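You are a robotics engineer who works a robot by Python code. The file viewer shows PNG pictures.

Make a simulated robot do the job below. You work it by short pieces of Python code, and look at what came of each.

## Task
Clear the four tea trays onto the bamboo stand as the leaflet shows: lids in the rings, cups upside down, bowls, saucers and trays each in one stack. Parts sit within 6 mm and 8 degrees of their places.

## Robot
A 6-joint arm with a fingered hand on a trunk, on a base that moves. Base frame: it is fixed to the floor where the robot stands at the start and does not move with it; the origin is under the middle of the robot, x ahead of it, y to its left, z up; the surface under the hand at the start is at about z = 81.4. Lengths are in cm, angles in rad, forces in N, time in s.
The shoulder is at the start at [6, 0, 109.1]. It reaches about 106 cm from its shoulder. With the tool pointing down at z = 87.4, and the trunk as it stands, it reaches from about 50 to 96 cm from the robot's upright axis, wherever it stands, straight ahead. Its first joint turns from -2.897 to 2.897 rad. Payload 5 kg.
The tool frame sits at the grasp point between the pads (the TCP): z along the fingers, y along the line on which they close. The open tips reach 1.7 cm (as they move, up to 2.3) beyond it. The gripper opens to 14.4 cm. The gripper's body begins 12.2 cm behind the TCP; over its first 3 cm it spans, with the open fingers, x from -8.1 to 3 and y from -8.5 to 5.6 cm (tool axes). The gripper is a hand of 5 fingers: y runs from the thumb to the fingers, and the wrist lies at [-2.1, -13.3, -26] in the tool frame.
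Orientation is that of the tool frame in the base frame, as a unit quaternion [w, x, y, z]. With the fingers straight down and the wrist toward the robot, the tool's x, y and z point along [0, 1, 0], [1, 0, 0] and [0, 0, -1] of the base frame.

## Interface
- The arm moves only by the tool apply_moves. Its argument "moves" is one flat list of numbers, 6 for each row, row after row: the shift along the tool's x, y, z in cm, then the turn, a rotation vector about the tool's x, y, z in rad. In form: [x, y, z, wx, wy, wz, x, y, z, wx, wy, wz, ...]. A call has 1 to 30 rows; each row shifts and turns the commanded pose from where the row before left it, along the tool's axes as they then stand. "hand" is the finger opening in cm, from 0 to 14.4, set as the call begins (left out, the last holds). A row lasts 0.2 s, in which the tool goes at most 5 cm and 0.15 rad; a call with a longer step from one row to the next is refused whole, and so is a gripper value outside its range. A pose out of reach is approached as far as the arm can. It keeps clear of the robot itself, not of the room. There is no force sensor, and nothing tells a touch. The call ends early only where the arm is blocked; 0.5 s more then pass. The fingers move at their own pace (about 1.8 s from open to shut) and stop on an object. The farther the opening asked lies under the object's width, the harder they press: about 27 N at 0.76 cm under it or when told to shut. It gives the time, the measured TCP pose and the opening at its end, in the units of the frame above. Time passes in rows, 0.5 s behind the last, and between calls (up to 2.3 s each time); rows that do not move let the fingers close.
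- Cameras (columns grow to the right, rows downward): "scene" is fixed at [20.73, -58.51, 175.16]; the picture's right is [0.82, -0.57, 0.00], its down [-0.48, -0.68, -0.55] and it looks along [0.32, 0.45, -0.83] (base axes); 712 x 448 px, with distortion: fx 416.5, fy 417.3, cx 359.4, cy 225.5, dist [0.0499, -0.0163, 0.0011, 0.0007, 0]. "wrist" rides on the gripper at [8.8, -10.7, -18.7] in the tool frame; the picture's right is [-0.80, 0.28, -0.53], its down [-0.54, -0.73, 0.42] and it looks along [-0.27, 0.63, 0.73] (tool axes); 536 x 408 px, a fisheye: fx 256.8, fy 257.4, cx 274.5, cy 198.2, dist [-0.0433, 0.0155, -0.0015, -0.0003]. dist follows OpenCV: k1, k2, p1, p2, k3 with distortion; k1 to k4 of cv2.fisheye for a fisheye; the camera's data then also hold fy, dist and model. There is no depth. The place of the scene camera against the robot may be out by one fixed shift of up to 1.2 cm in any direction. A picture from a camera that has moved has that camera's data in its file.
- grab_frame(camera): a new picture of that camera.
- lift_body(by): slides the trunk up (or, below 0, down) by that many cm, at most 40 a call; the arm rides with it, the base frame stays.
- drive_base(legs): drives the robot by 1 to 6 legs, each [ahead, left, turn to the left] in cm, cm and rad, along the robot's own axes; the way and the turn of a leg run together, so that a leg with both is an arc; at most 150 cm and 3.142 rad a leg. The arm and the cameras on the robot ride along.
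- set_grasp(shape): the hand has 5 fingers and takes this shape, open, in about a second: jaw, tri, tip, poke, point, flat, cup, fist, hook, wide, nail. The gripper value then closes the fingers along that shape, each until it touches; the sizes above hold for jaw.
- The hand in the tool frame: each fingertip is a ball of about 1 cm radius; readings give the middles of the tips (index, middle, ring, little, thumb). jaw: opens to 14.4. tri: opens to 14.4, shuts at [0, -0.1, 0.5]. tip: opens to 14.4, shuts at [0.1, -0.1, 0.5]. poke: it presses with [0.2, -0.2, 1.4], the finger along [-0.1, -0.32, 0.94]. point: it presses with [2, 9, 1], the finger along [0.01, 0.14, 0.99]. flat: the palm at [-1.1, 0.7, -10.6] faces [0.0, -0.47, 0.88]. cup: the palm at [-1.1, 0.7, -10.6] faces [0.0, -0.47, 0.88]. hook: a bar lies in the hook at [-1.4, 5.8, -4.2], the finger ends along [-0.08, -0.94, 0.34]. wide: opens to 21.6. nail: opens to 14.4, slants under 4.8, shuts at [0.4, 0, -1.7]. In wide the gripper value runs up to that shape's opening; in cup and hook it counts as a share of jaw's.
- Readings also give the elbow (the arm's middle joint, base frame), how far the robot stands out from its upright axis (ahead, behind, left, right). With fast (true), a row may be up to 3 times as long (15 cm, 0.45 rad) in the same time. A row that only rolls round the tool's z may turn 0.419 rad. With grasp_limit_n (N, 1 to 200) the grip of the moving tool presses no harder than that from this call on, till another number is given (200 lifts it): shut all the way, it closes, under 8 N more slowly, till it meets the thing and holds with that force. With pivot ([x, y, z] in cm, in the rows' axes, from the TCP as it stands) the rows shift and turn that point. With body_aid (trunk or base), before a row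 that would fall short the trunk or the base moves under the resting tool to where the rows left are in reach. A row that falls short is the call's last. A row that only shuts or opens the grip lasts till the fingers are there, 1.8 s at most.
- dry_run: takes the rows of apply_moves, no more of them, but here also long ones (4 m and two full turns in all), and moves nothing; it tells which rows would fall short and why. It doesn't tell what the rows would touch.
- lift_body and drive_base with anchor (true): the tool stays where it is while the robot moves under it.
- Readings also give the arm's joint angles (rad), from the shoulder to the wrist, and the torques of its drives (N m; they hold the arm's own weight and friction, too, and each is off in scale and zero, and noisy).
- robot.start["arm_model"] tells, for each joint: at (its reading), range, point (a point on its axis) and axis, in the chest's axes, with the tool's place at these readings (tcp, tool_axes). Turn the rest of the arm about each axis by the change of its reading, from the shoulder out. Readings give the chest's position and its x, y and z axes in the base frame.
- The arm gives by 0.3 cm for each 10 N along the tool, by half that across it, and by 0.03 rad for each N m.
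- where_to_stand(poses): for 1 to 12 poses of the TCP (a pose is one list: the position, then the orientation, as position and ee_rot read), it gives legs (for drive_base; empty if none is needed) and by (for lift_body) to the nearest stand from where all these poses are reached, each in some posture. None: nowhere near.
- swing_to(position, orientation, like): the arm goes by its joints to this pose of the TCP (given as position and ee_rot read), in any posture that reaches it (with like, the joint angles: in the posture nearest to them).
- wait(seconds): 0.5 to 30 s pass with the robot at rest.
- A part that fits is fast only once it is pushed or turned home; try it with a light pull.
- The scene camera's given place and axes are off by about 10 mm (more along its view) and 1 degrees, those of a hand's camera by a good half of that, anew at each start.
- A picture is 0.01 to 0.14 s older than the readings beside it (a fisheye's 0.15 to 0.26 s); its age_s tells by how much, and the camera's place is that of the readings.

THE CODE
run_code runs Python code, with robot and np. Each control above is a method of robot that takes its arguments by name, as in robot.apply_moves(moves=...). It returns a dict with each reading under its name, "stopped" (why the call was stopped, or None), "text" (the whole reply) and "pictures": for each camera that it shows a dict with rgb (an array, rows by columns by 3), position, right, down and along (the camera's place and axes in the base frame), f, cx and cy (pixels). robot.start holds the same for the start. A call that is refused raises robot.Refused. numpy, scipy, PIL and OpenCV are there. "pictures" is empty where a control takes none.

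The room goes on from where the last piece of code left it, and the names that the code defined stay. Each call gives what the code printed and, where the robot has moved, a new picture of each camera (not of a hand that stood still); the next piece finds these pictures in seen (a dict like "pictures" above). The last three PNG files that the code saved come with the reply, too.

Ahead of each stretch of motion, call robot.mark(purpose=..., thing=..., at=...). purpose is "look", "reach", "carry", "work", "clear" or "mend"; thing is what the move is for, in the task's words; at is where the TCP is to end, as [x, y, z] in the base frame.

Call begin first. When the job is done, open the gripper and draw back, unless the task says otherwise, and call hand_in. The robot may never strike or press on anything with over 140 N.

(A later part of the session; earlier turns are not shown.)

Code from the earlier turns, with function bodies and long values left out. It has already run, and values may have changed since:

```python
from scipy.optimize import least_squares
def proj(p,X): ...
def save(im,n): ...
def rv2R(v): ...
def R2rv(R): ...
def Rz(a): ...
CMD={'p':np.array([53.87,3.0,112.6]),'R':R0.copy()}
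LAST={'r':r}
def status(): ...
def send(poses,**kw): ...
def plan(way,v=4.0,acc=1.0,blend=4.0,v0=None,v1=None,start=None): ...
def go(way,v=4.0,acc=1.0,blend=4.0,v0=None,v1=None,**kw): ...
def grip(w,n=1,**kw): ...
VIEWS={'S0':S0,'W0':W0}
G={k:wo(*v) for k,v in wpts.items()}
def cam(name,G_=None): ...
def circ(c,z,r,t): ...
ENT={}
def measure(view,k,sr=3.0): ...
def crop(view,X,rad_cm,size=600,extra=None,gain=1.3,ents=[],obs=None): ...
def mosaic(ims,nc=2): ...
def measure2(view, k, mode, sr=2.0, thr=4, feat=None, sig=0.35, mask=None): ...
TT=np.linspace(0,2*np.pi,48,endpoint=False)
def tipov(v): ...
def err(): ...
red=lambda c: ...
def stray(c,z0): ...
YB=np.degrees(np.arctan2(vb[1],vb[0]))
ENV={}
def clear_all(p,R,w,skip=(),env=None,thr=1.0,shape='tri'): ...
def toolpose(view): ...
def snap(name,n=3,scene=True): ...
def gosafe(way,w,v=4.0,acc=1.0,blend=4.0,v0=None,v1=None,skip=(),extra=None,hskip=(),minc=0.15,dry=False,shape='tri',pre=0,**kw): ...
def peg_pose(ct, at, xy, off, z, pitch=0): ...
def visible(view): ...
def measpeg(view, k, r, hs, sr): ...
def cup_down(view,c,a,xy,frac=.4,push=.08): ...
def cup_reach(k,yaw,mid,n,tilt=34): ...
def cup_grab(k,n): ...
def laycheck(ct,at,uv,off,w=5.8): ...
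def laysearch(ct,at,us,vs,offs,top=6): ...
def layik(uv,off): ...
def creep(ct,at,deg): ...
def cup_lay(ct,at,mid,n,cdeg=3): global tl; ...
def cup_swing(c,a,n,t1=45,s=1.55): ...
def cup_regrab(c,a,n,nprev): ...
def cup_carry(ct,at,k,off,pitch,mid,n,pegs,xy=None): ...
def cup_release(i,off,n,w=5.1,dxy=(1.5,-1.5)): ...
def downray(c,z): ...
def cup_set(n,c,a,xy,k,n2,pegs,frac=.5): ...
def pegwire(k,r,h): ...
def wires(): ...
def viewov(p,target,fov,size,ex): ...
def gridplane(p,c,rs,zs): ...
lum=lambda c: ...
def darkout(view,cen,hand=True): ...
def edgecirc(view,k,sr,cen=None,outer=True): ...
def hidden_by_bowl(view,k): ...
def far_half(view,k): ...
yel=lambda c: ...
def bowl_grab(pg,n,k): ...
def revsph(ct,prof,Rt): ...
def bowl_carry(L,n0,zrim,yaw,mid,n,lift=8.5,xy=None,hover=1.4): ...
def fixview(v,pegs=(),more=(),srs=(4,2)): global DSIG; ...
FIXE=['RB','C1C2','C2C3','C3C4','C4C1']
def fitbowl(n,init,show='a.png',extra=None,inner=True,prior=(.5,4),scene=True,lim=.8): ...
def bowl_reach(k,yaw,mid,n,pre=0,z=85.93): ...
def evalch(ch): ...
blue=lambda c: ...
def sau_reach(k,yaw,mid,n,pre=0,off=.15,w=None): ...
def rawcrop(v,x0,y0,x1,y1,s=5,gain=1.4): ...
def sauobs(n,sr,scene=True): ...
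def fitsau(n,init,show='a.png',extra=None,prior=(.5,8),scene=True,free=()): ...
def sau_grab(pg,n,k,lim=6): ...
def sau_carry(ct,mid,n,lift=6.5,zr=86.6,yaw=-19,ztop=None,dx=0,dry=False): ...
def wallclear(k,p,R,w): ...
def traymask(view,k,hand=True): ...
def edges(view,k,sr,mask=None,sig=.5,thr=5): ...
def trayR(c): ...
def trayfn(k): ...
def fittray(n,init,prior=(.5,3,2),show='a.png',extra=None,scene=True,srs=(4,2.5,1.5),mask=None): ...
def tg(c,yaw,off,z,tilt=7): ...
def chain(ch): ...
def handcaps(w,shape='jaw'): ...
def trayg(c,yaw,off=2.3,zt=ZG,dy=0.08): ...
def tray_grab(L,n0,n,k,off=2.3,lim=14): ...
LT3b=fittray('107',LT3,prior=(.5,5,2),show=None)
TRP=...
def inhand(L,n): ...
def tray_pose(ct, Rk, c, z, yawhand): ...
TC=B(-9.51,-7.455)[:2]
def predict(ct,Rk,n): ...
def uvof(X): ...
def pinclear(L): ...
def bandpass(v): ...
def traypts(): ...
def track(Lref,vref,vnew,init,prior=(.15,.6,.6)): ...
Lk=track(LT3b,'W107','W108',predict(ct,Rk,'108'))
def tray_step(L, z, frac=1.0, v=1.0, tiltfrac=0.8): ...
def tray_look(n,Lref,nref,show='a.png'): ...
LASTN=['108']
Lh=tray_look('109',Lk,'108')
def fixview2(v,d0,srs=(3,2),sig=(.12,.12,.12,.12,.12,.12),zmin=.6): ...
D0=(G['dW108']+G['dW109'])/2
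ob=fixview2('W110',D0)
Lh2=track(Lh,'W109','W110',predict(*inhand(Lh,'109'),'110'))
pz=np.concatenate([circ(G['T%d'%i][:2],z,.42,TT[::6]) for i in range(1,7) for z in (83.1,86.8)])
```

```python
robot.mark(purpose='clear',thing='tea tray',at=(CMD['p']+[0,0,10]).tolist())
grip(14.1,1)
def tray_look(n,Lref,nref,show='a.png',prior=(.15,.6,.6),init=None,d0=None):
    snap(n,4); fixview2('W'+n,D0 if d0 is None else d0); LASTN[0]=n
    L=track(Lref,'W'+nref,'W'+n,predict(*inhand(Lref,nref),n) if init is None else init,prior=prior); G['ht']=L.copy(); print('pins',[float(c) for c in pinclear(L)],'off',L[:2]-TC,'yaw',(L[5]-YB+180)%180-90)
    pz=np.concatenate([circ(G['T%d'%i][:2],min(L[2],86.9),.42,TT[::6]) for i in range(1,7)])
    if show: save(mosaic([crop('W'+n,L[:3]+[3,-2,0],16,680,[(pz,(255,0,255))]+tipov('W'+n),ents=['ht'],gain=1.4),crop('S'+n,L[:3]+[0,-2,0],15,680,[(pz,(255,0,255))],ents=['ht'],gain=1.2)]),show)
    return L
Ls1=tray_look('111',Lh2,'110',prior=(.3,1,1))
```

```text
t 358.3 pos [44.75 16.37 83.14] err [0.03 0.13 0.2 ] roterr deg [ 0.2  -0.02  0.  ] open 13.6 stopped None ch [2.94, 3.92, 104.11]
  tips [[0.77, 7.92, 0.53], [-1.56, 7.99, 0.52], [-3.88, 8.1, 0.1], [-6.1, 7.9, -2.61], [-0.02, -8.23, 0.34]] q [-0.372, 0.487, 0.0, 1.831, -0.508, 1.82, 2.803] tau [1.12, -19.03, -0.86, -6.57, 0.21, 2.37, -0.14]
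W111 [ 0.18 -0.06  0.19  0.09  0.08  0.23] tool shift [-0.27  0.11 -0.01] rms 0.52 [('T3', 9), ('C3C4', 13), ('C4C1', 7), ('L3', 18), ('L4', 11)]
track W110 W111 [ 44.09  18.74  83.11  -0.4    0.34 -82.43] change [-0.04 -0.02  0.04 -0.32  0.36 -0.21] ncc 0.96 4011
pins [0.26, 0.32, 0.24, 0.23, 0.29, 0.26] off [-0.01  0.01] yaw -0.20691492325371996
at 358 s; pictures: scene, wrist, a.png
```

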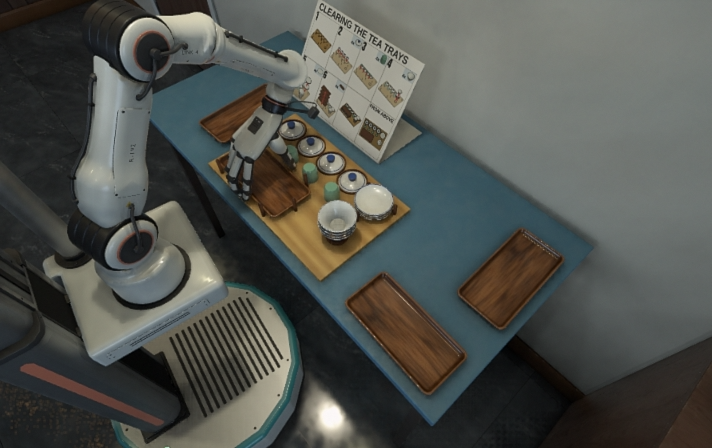

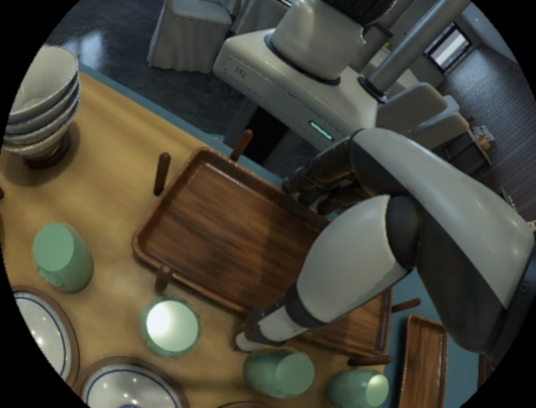

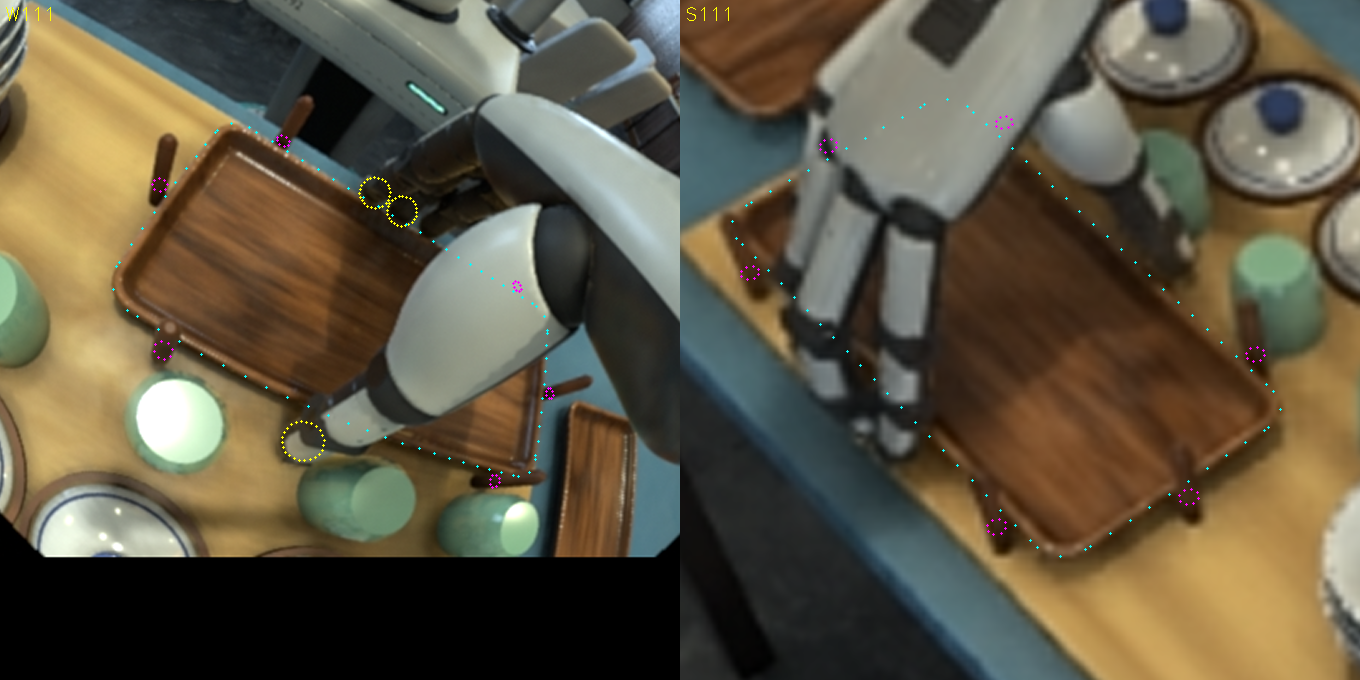

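```python
ENV['ts1']=stray(np.r_[TC,YB-90],81.43)
def tray_reach(k,yaw,n,off,mid,minc=.15):
    c=G['y'+k]; yw=c[2]+90+180*np.round((yaw-c[2]-90)/180)
    pg,Rg=trayg(c,yw,off)
    robot.mark(purpose='reach',thing='tea tray',at=pg.tolist())
    way=mid(pg,Rg)+[(pg+[0,0,2.6],Rg)]
    gosafe(way,14.4,v=4.5,acc=1.0,v0=.7,hand=14.4,minc=minc)
    snap(n,3)
    return fittray(n,np.r_[c[:2],81.73,0,0,c[2]],prior=(.4,.2,1))
p0=CMD['p'].copy()
mid=lambda pg,Rg:[(p0+[-.1,-.6,4],None,1.5),(np.r_[p0[:2]+[0,-1.5],94.5],None,4),(np.r_[pg[:2]+[0,4],94],Rg,5),(pg+[0,0,6],Rg,2)]
pg,Rg=trayg(G['yA'],G['yA'][2]-90,2.2)
gosafe(mid(pg,Rg)+[(pg+[0,0,2.6],Rg)],14.4,v=4.5,acc=1.0,v0=.7,dry=True);
```

```text
rows 21 err 0.000 min|q5| 1.82 dq [0.09 0.08 0.1  0.07 0.1  0.08] margin [2.26 1.26 0.73 1.69 0.71 0.2 ] qend [ 0.6   0.8   1.28 -1.1   1.89  2.01]
clear [0.23, 0.78, 1.62, 2.92, 5.3, 6.11, 5.81, 6.57, 4.14, 2.22, 2.1, 3.0, 6.13, 10.06, 10.63, 10.58, 9.0, 6.06, 3.62, 2.02, 1.38] (0.23, 'board', 'thumb')
at 358 s; pictures: scene, wrist
```

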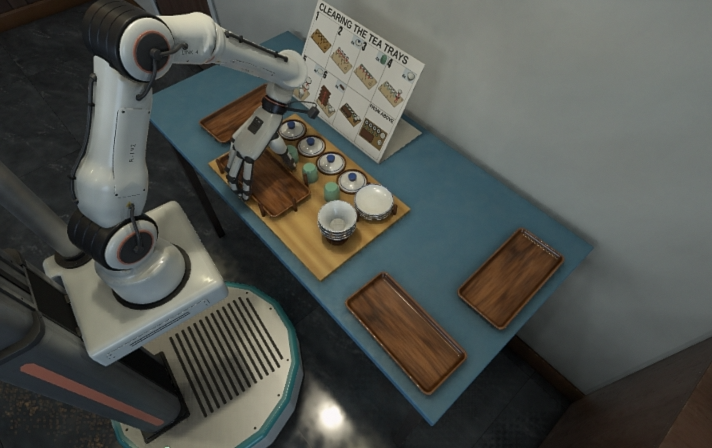

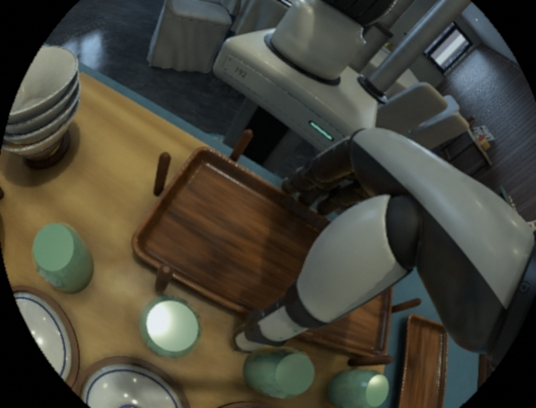

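```python
mid=lambda pg,Rg:[(p0+[-.1,-.6,4],None,1.5),(np.r_[p0[:2]+[0,-1.5],94.8],None,4),(np.r_[48.5,-20,94.3],Rg,8),(pg+[0,0,6.5],Rg,3)]
LT=tray_reach('A',-174,'112',2.2,mid)
```

```text
rows 21 err 0.000 min|q5| 1.82 dq [0.09 0.08 0.09 0.08 0.1  0.08] margin [2.26 1.26 0.73 1.72 0.71 0.2 ] qend [ 0.6   0.8   1.28 -1.1   1.89  2.01]
clear [0.22, 0.74, 1.59, 2.76, 5.11, 6.52, 5.98, 6.63, 4.97, 2.65, 2.31, 2.71, 5.12, 8.62, 8.9, 7.65, 6.41, 5.38, 3.54, 2.0, 1.38] (0.22, 'board', 'thumb')
t 363.4 pos [ 49.93 -39.77  84.14] err [-0.02  0.16 -0.25] roterr deg [ 0.36 -0.14  0.15] open 14.01 stopped None ch [2.96, 3.74, 104.02]
  tips [[0.73, 7.85, 0.56], [-1.57, 8.15, 0.6], [-3.9, 8.34, 0.05], [-6.0, 8.03, -2.7], [-0.05, -8.32, 0.24]] q [0.597, 0.791, 0.0, 1.286, -1.1, 1.888, 2.002] tau [0.93, -26.84, -0.78, -8.19, -1.46, 0.45, -0.08]
S112 48 rms 0.19; W112 42 rms 0.15; 
tray [ 49.88 -37.75  81.57   0.08  -0.16 -83.91] [0.01 0.01 0.03 0.14 0.15 0.07] in tool [-2.33 -0.26  2.31] long axis in tool [0.99 0.   0.12] normal in tool [ 0.12  0.03 -0.99] [('W112', 42), ('S112', 48)]
at 363 s; pictures: scene, wrist, a.png
```

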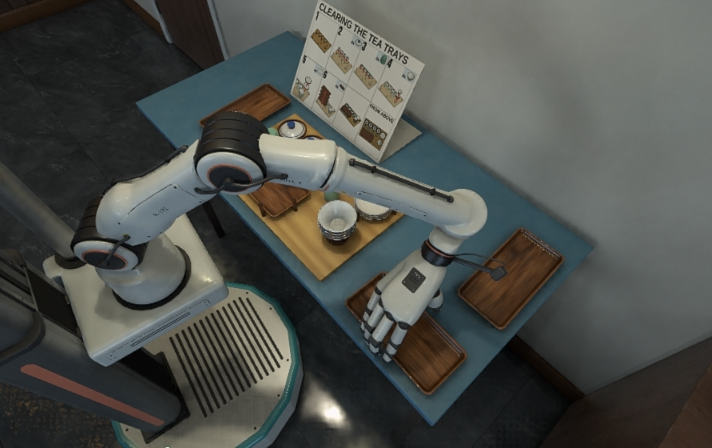

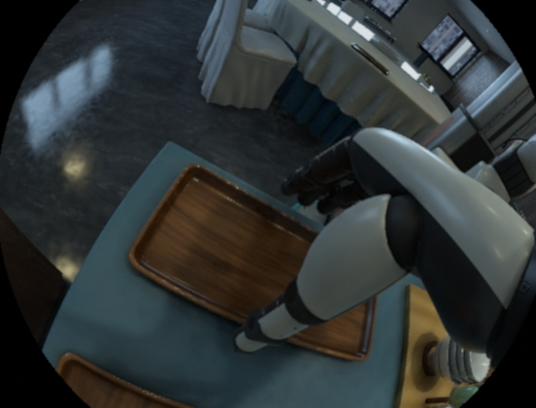

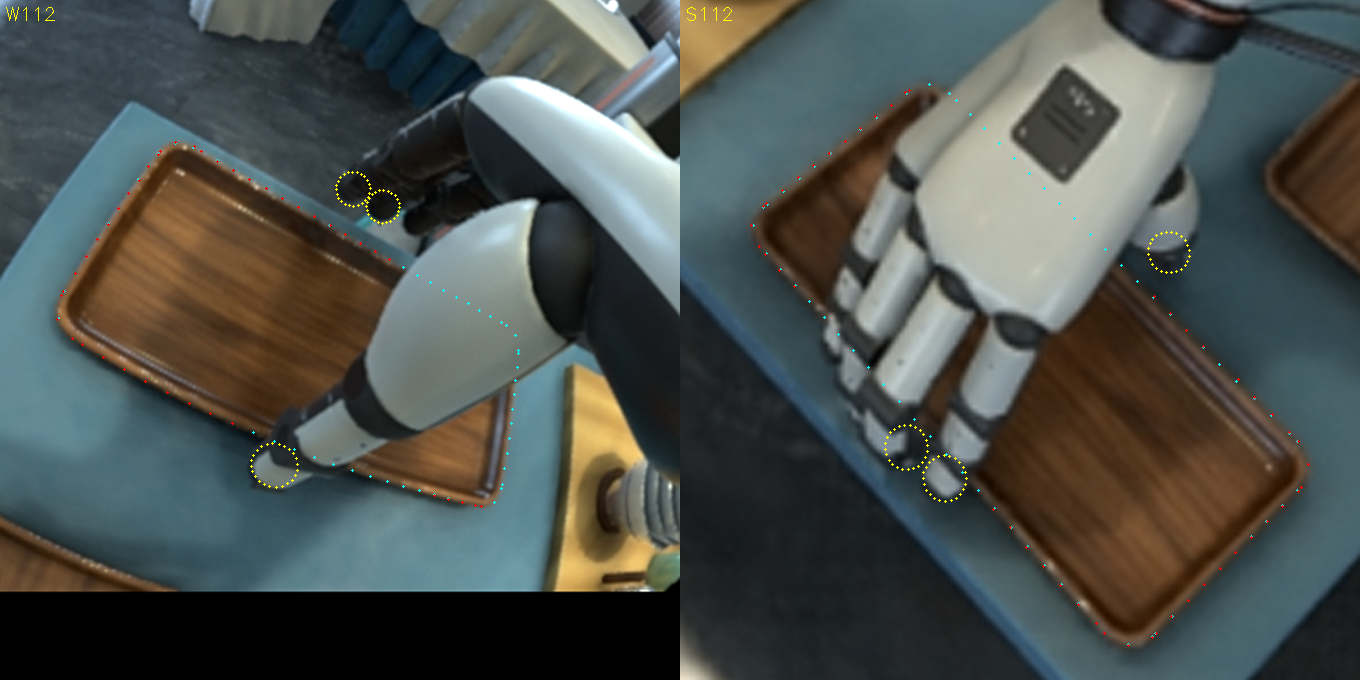

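```python
def tray_grab(L,n0,n,k,off=2.3,lim=14,gap=.04):
    pt,Rt=toolpose('W'+n0); yawn=np.degrees(np.arctan2(Rt[1,1],Rt[0,1]))
    yaw=L[5]+90+180*np.round((yawn-L[5]-90)/180)
    pn,Rn=trayg(L,yaw,off,zt=L[2]+gap)
    d=pn-pt; dR=R2rv(Rn@Rt.T)*.7
    print('shift',d,'turn',np.degrees(dR))
    go([(CMD['p']+d,rv2R(dR)@CMD['R'])],v=1.8,acc=.6)
    assert abs(err()[2])<.4
    grip(0.0,2,grasp_limit_n=lim)
    snap(n); del ENV['y'+k]
    L2=fittray(n,L,prior=(.3,2,1))
    pt,Rt=toolpose('W'+n); tp=np.array(LAST['r']['fingertips'])[[0,1,2,4]]; print('depth of the balls under the rim',L2[2]-(pt+tp@Rt.T)[:,2])
    return L2
LT2=tray_grab(LT,'112','113','A',off=2.2)
pt,Rt=toolpose('W105'); tp=np.array(VIEWS['W105']['state']['fingertips'])[[0,1,2,4]]; print('tray B had',81.74-(pt+tp@Rt.T)[:,2])
```

```text
shift [ 0.14 -0.08 -2.54] turn [-0.25  0.08 -0.09]
rows 4 err 0.000 min|q5| 1.84 dq [0.   0.01 0.   0.01 0.02 0.02] margin [2.27 1.23 1.25 1.76 0.97 0.95] qend [ 0.59  0.83  1.28 -1.08  1.84  2.05]
t 364.6 pos [ 50.13 -40.03  81.72] err [ 0.04 -0.01 -0.13] roterr deg [0.32 0.33 0.13] open 14.01 stopped None ch [2.96, 3.74, 104.02]
  tips [[0.73, 7.85, 0.56], [-1.57, 8.15, 0.6], [-3.9, 8.34, 0.05], [-6.0, 8.03, -2.7], [-0.05, -8.32, 0.24]] q [0.593, 0.834, 0.0, 1.279, -1.089, 1.854, 2.044] tau [0.99, -27.57, -0.67, -8.72, -1.51, 0.84, -0.28]
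t 365.7 pos [ 50.04 -39.95  81.81] err [-0.05  0.07 -0.04] roterr deg [0.17 0.32 0.21] open 13.53 stopped None ch [2.96, 3.75, 104.02]
  tips [[0.74, 7.53, 0.61], [-1.65, 7.43, 0.68], [-3.88, 7.36, 0.03], [-6.0, 8.03, -2.7], [-0.05, -7.67, 0.35]] q [0.593, 0.833, 0.0, 1.281, -1.087, 1.85, 2.044] tau [2.48, -26.99, -0.57, -7.33, -1.4, 0.83, 0.01]
S113 43 rms 0.40; W113 39 rms 0.35; 
tray [ 50.04 -37.82  81.81  -0.19  -0.58 -83.6 ] [0.01 0.02 0.04 0.21 0.28 0.08] in tool [-2.1  -0.23 -0.24] long axis in tool [ 0.99 -0.    0.12] normal in tool [ 0.12  0.04 -0.99] [('W113', 39), ('S113', 43)]
depth of the balls under the rim [0.23 0.59 0.22 0.59]
tray B had [0.2  0.47 0.31 0.63]
at 366 s; pictures: scene, wrist, a.png
```

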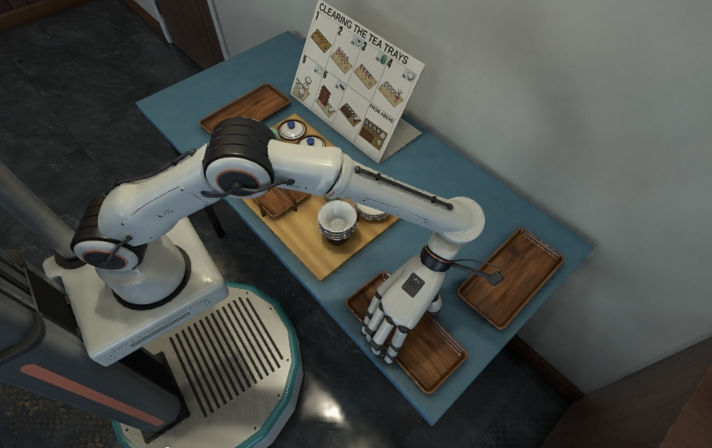

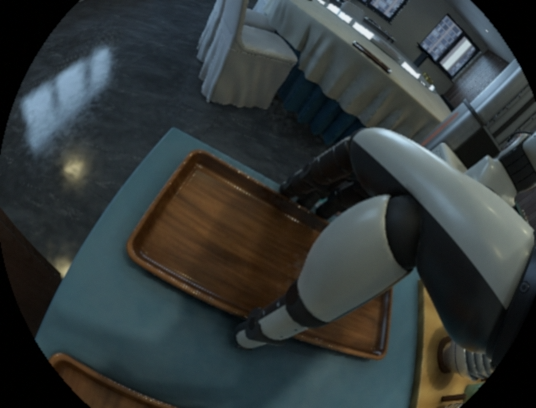

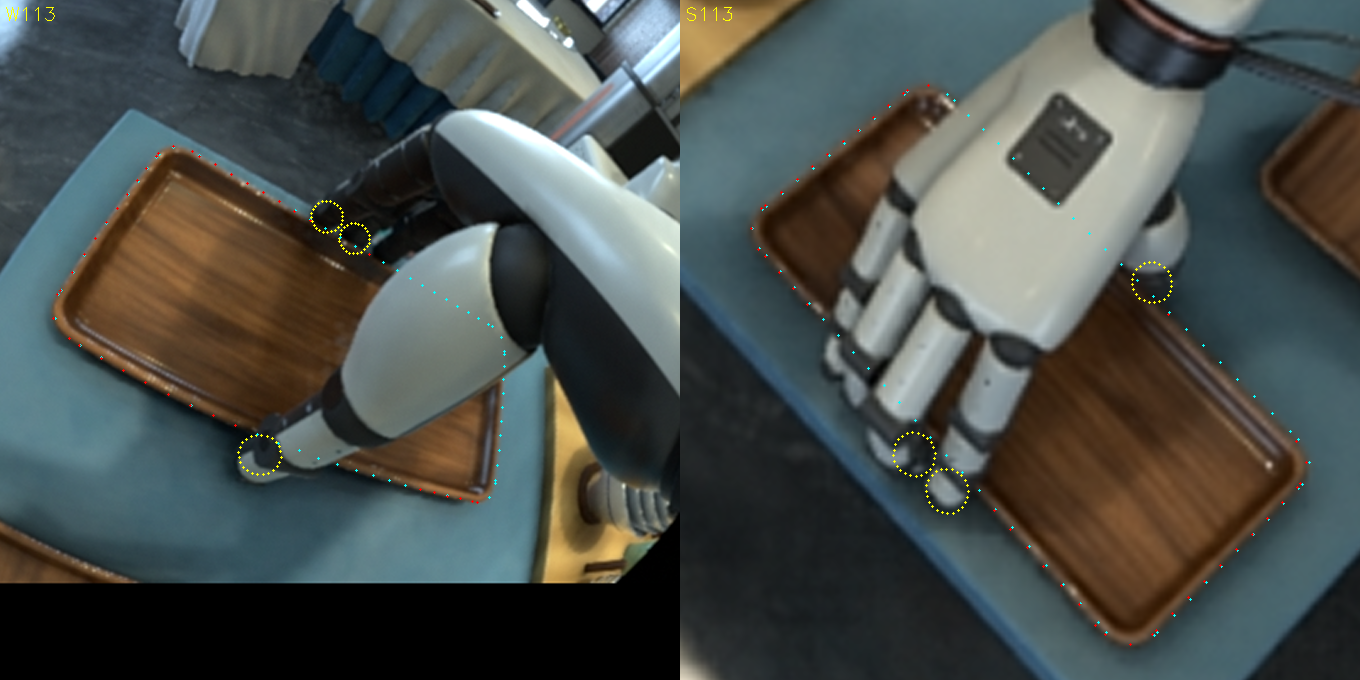

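```python
def tray_lift(L,n0,n,h=3.0):
    robot.mark(purpose='carry',thing='tea tray',at=[44.7,16.4,84.2])
    poses=[(CMD['p'].copy(),CMD['R'].copy())]*2+plan([(CMD['p']+[0,0,h],None)],v=1.4,acc=.45)
    send(poses); snap(n,3)
    return fittray(n,predict(*inhand(L,n0),n),prior=(.5,5,2),srs=(7,4,2.5,1.5))
LT3=tray_lift(LT2,'113','114')
```

```text
t 367.6 pos [ 50.12 -40.05  84.81] err [ 0.03 -0.03 -0.04] roterr deg [0.16 0.32 0.13] open 13.34 stopped None ch [2.97, 3.73, 104.02]
  tips [[0.8, 7.24, 0.68], [-1.63, 7.25, 0.63], [-3.93, 7.31, 0.03], [-6.11, 7.98, -2.62], [-0.05, -7.67, 0.35]] q [0.593, 0.796, 0.0, 1.267, -1.119, 1.916, 1.988] tau [1.7, -28.17, -0.67, -9.07, -1.61, 0.75, -0.15]
S114 44 rms 0.40; W114 37 rms 0.40; 
tray [ 50.09 -37.9   84.77   0.86  -1.13 -83.86] [0.01 0.02 0.04 0.22 0.28 0.08] in tool [-2.12 -0.23 -0.28] long axis in tool [ 0.99 -0.    0.14] normal in tool [ 0.14  0.06 -0.99] [('W114', 37), ('S114', 44)]
at 368 s; pictures: scene, wrist, a.png
```

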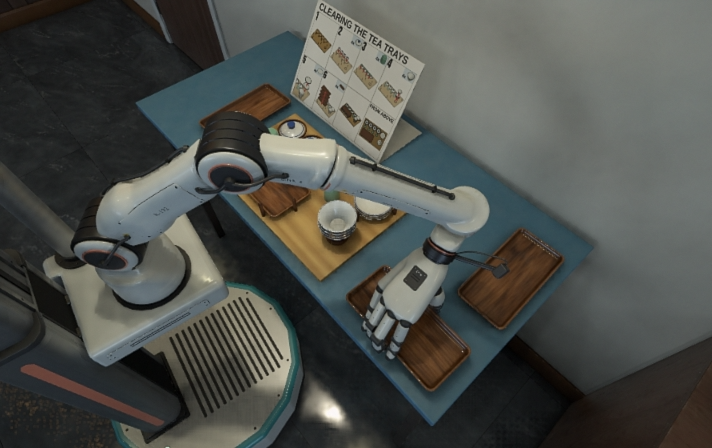

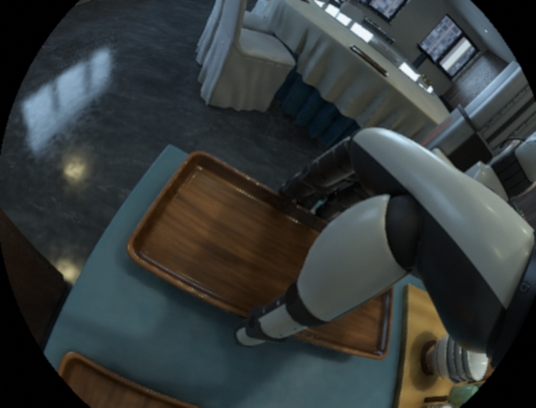

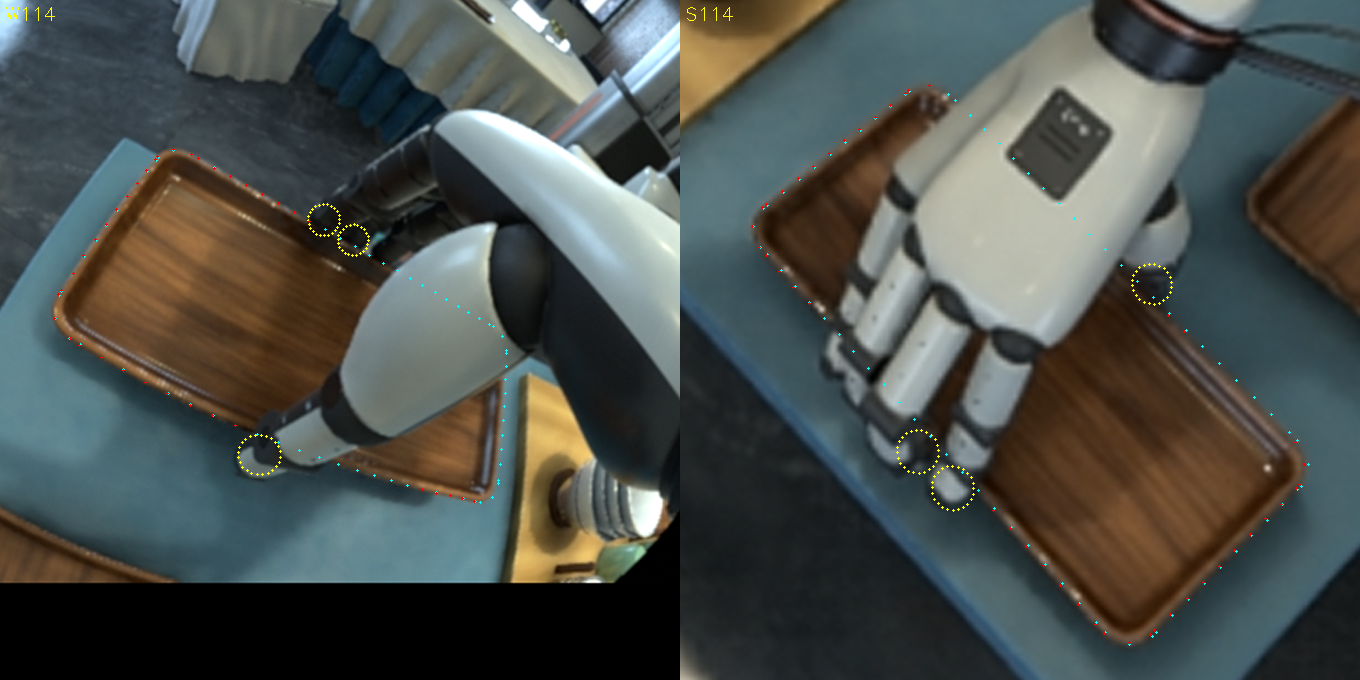

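```python
def depths(L,n):
    pt,Rt=toolpose('W'+n); tp=np.array(VIEWS['W'+n]['state']['fingertips'])[[0,1,2,4]]; l=(pt+tp@Rt.T-L[:3])@trayR(L)
    return 'depth',-l[:,2],'out',np.abs(l[:,1])-6.66
La=track(LT2,'W113','W114',predict(*inhand(LT2,'113'),'114'),prior=(.3,2,1))
print(depths(La,'114')); print(depths(LT3,'114')); print('B',depths(Lk,'108'),depths(LT3b,'107'))
L0=fittray('112',LT,prior=(.4,.2,1),show=None)
Lb=track(L0,'W112','W114',La,prior=(.3,2,1)); print(depths(Lb,'114'))
save(np.concatenate([rawcrop('W107',220,150,360,360,s=4.5,gain=2.2),rawcrop('W114',220,150,360,360,s=4.5,gain=2.0)],1),'a.png')
```

```text
track W113 W114 [ 50.07 -37.9   84.69   0.39  -1.3  -83.78] change [-0.02  0.02 -0.05  0.62 -0.7  -0.12] ncc 0.96 4055
('depth', array([0.07, 0.32, 0.02, 0.7 ]), 'out', array([0.82, 0.84, 0.88, 0.76]))
('depth', array([0.14, 0.42, 0.13, 0.76]), 'out', array([0.83, 0.85, 0.9 , 0.75]))
B ('depth', array([0.22, 0.52, 0.09, 0.67]), 'out', array([0.83, 0.82, 0.85, 0.74])) ('depth', array([0.17, 0.57, 0.13, 0.64]), 'out', array([0.93, 0.81, 0.84, 0.74]))
S112 48 rms 0.18; W112 42 rms 0.18; 
tray [ 49.87 -37.76  81.58   0.11  -0.25 -83.9 ] [0.01 0.01 0.03 0.14 0.15 0.07] in tool [-2.33 -0.26  2.31] long axis in tool [0.99 0.   0.12] normal in tool [ 0.12  0.03 -0.99] [('W112', 42), ('S112', 48)]
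track W112 W114 [ 50.07 -37.96  84.67   0.43  -1.27 -83.71] change [ 0.   -0.07 -0.02  0.04  0.03  0.07] ncc 0.86 4104
('depth', array([0.05, 0.31, 0.  , 0.68]), 'out', array([0.81, 0.83, 0.87, 0.77]))
at 368 s; pictures: a.png
```

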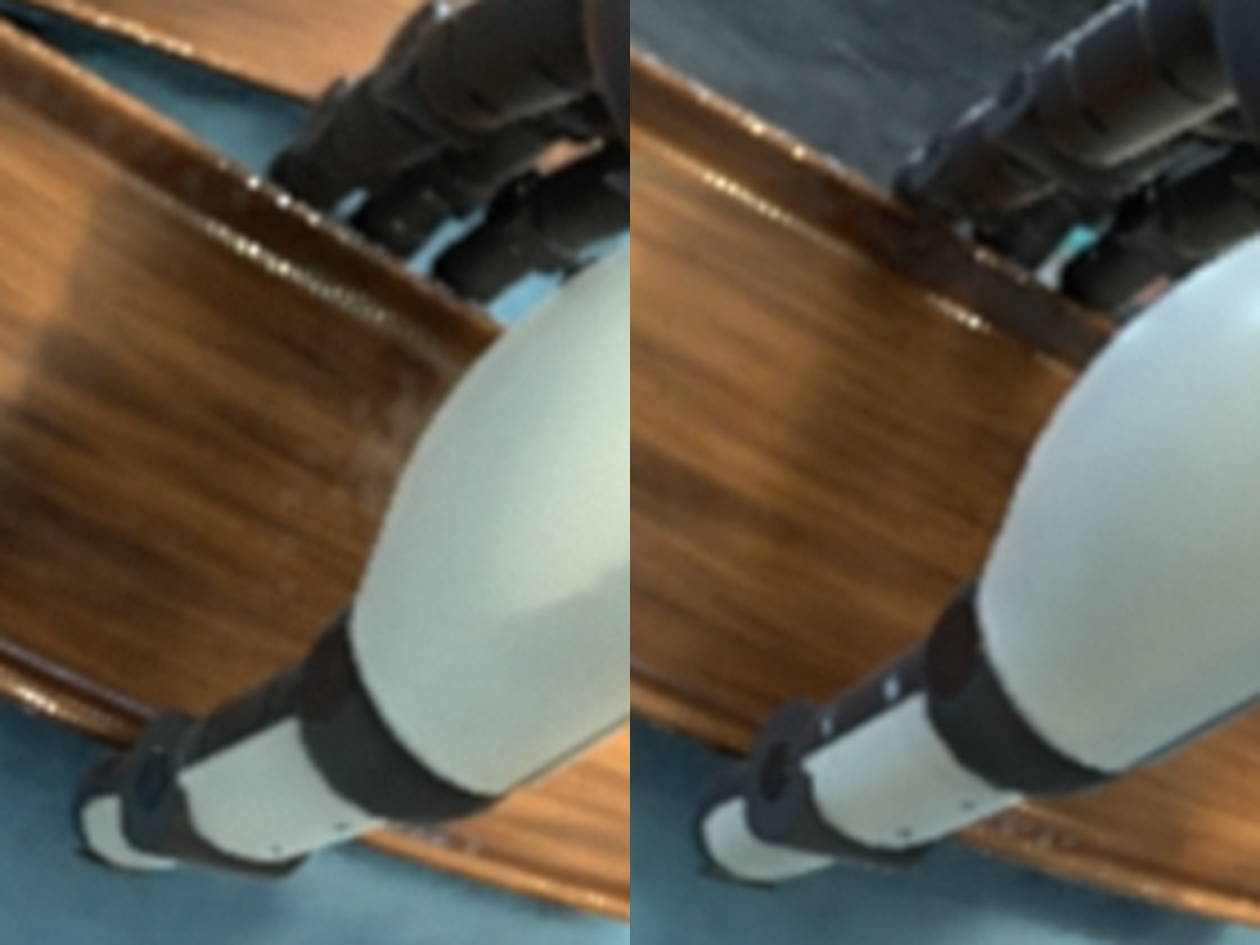

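```python
r=robot.wait(seconds=1.5); LAST['r']=r; status()
snap('115',3)
Lc=track(La,'W114','W115',predict(*inhand(La,'114'),'115'),prior=(.3,2,1)); print(depths(Lc,'115'))
```

```text
t 369.1 pos [ 50.09 -40.03  84.82] err [ 0.   -0.01 -0.03] roterr deg [0.17 0.32 0.21] open 13.33 stopped None ch [2.97, 3.73, 104.02]
  tips [[0.8, 7.24, 0.68], [-1.42, 7.28, 0.62], [-3.92, 7.36, 0.06], [-6.11, 7.98, -2.62], [-0.05, -7.67, 0.35]] q [0.593, 0.794, 0.0, 1.267, -1.119, 1.916, 1.99] tau [0.85, -27.48, -0.88, -9.1, -1.54, 0.67, -0.06]
track W114 W115 [ 50.04 -37.9   84.63   0.12  -1.05 -83.63] change [ 0.   -0.02 -0.07 -0.27  0.24  0.09] ncc 0.97 4052
('depth', array([ 0.04,  0.25, -0.  ,  0.6 ]), 'out', array([0.82, 0.87, 0.93, 0.76]))
at 369 s; pictures: scene, wrist
```

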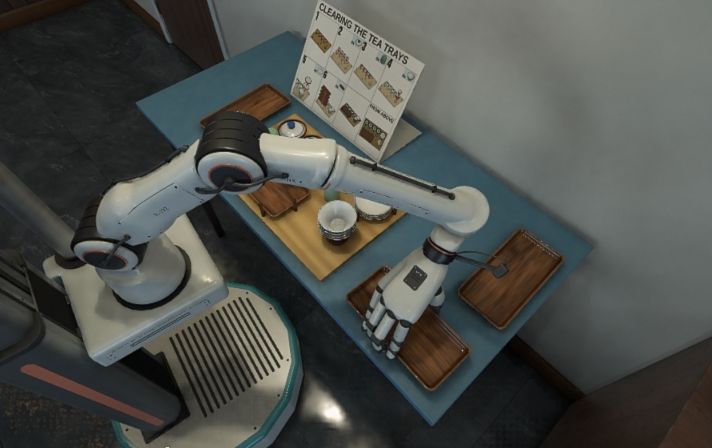

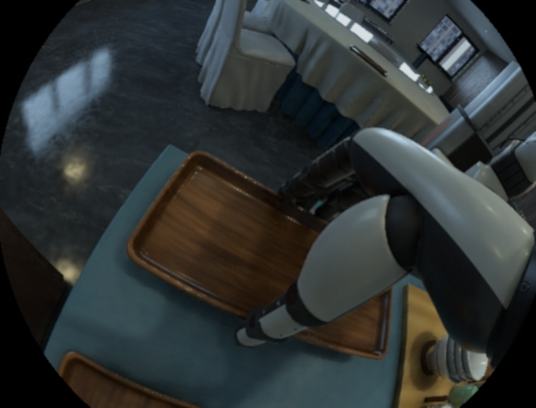

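```python
r=robot.wait(seconds=1.5); LAST['r']=r; status()
snap('116',3)
Ld=track(Lc,'W115','W116',predict(*inhand(Lc,'115'),'116'),prior=(.3,2,1)); print(depths(Ld,'116'))
```

```text
t 370.6 pos [ 50.09 -40.03  84.82] err [ 0.   -0.01 -0.03] roterr deg [0.16 0.32 0.13] open 13.33 stopped None ch [2.97, 3.73, 104.02]
  tips [[0.8, 7.24, 0.68], [-1.42, 7.28, 0.62], [-3.92, 7.36, 0.06], [-6.11, 7.98, -2.62], [-0.05, -7.67, 0.35]] q [0.593, 0.794, 0.0, 1.267, -1.119, 1.916, 1.99] tau [1.29, -27.62, -0.88, -9.58, -1.5, 0.59, -0.1]
track W115 W116 [ 50.04 -37.9   84.62   0.12  -1.06 -83.68] change [-0.    0.   -0.    0.01 -0.    0.  ] ncc 1.00 4056
('depth', array([ 0.04,  0.25, -0.  ,  0.6 ]), 'out', array([0.82, 0.86, 0.92, 0.76]))
at 371 s; pictures: scene, wrist
```

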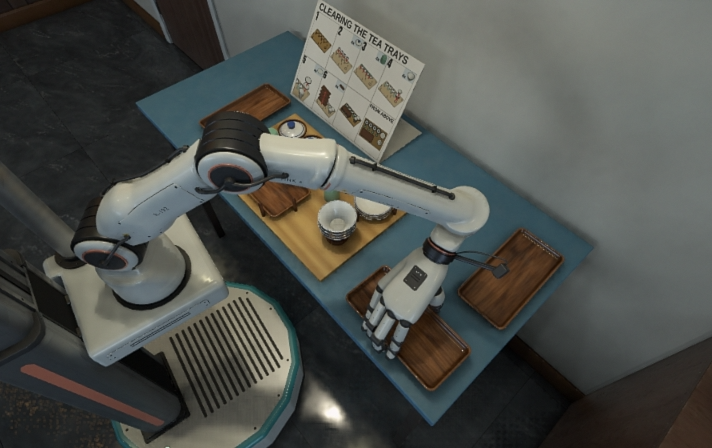

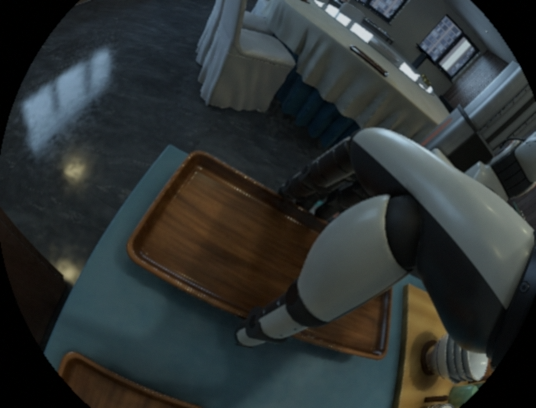

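```python
BIAS=np.array([.27,-.2,-.2])
def tray_carry(L,n0,n,mid,zh=89.0,v=3.0,dry=False):
    ct,Rk=inhand(L,n0); held=(ct+TRP@Rk.T,np.zeros(len(TRP)))
    pH,RH=tray_pose(ct,Rk,TC,zh,-172.2); pH=pH+BIAS
    way=mid(pH,RH)+[(pH,RH)]
    gosafe(way,12.9,v=v,acc=.45,extra=held,minc=1.2,dry=dry)
    if dry: return
    return tray_look(n,L,n0,prior=(.2,1,1))
p0=CMD['p'].copy()
mid=lambda pH,RH:[(p0+[0,0,10.2],None,6),(np.r_[pH[:2],95.0],RH,3)]
tray_carry(Ld,'116','117',mid,dry=True)
Lh=tray_carry(Ld,'116','117',mid)
print(depths(Lh,'117'))
```

```text
rows 30 err 0.000 min|q5| 1.91 dq [0.06 0.06 0.08 0.05 0.05 0.05] margin [2.27 1.27 0.75 1.65 0.66 0.26] qend [-0.38  0.41  1.79 -0.61  2.02  2.74]
clear [3.36, 4.15, 5.38, 7.03, 9.11, 11.45, 12.96, 13.16, 12.34, 9.93, 7.79, 6.1, 5.09, 4.1, 2.92, 2.81, 2.8, 2.9, 4.1, 6.21, 6.96, 6.3, 6.14, 6.88, 7.46, 5.71, 4.2, 3.19, 2.6, 2.36] (2.36, 'cup2', 'thumb')
held  [3.18, 3.97, 5.2, 6.85, 8.93, 10.02, 8.47, 5.96, 3.71, 2.91, 2.87, 2.88, 2.88, 2.89, 2.89, 2.9, 2.9, 2.9, 2.9, 2.9, 2.89, 2.98, 4.63, 6.27, 5.9, 4.34, 2.77, 1.66, 1.08, 0.93] (0.93, 'T3')
rows 30 err 0.000 min|q5| 1.91 dq [0.06 0.06 0.08 0.05 0.05 0.05] margin [2.27 1.27 0.75 1.65 0.66 0.26] qend [-0.38  0.41  1.79 -0.61  2.02  2.74]
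clear [3.36, 4.15, 5.38, 7.03, 9.11, 11.45, 12.96, 13.16, 12.34, 9.93, 7.79, 6.1, 5.09, 4.1, 2.92, 2.81, 2.8, 2.9, 4.1, 6.21, 6.96, 6.3, 6.14, 6.88, 7.46, 5.71, 4.2, 3.19, 2.6, 2.36] (2.36, 'cup2', 'thumb')
held  [3.18, 3.97, 5.2, 6.85, 8.93, 10.02, 8.47, 5.96, 3.71, 2.91, 2.87, 2.88, 2.88, 2.89, 2.89, 2.9, 2.9, 2.9, 2.9, 2.9, 2.89, 2.98, 4.63, 6.27, 5.9, 4.34, 2.77, 1.66, 1.08, 0.93] (0.93, 'T3')
t 377.8 pos [44.53 16.49 89.01] err [0.08 0.09 0.05] roterr deg [ 0.34 -0.17  0.  ] open 7.8 stopped None ch [2.9, 4.03, 104.05]
  tips [[0.9, 7.69, 0.63], [-1.59, 2.76, 0.5], [-3.87, 3.24, -0.05], [-6.06, 5.03, -1.65], [0.0, -4.28, 0.42]] q [-0.38, 0.405, 0.0, 1.794, -0.604, 2.018, 2.735] tau [1.3, -18.51, -0.69, -8.01, 0.14, 2.39, -0.14]
W117 [ 0.23 -0.13  0.18  0.1   0.24  0.04] tool shift [-0.36  0.18  0.1 ] rms 0.35 [('C3C4', 5), ('C4C1', 7), ('L3', 23), ('L4', 19)]
track W116 W117 [ 44.05  18.77  88.93   0.38   0.07 -82.25] change [-0.02 -0.   -0.04 -0.04  0.02  0.08] ncc -0.02 4056
pins [0.33, 0.33, 0.27, 0.22, 0.23, 0.23] off [-0.05  0.03] yaw -0.025504982523216313
('depth', array([-0.08,  0.35,  0.05,  0.44]), 'out', array([ 1.25, -3.68, -3.22, -2.6 ]))
at 379 s; pictures: scene, wrist, a.png
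```

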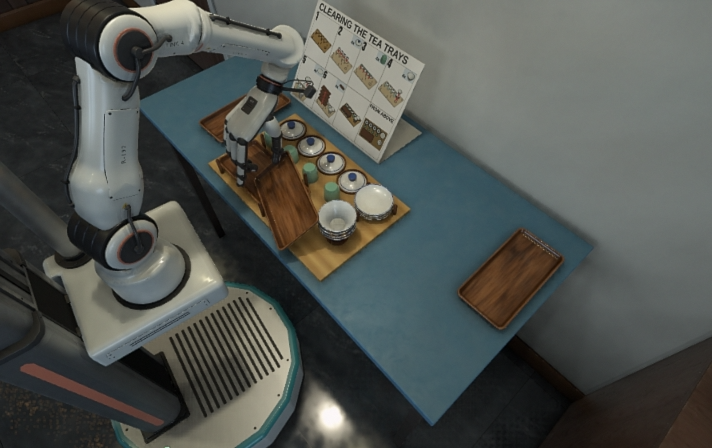

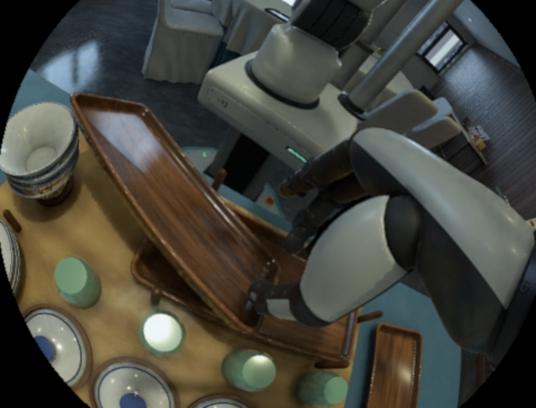

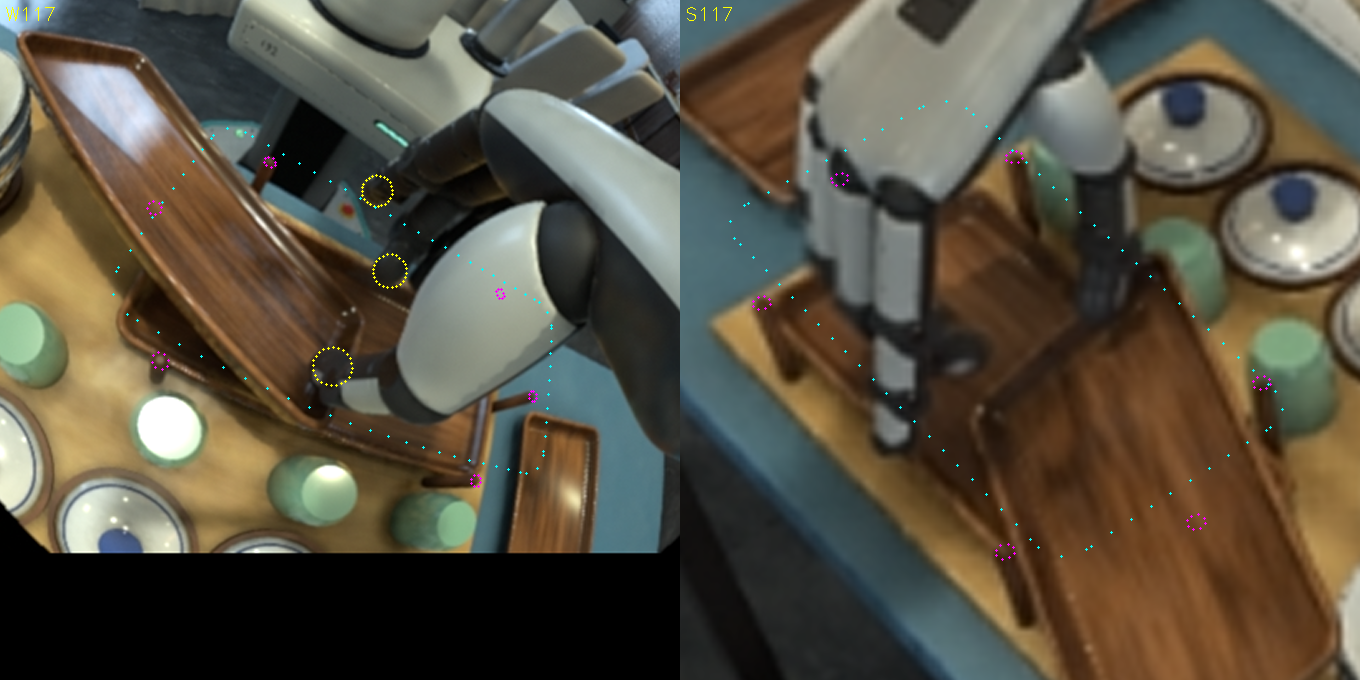

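```python
snap('118',5)
save(rawcrop('S118',200,100,420,285,s=6,gain=1.25),'a.png')
save(rawcrop('W118',0,60,420,408,s=3,gain=1.4),'b.png')
print(np.abs(cam('S118')['f32']-cam('S117')['f32'])[190:260,260:330].mean())
```

```text
0.47356462
at 381 s; pictures: a.png, b.png
```

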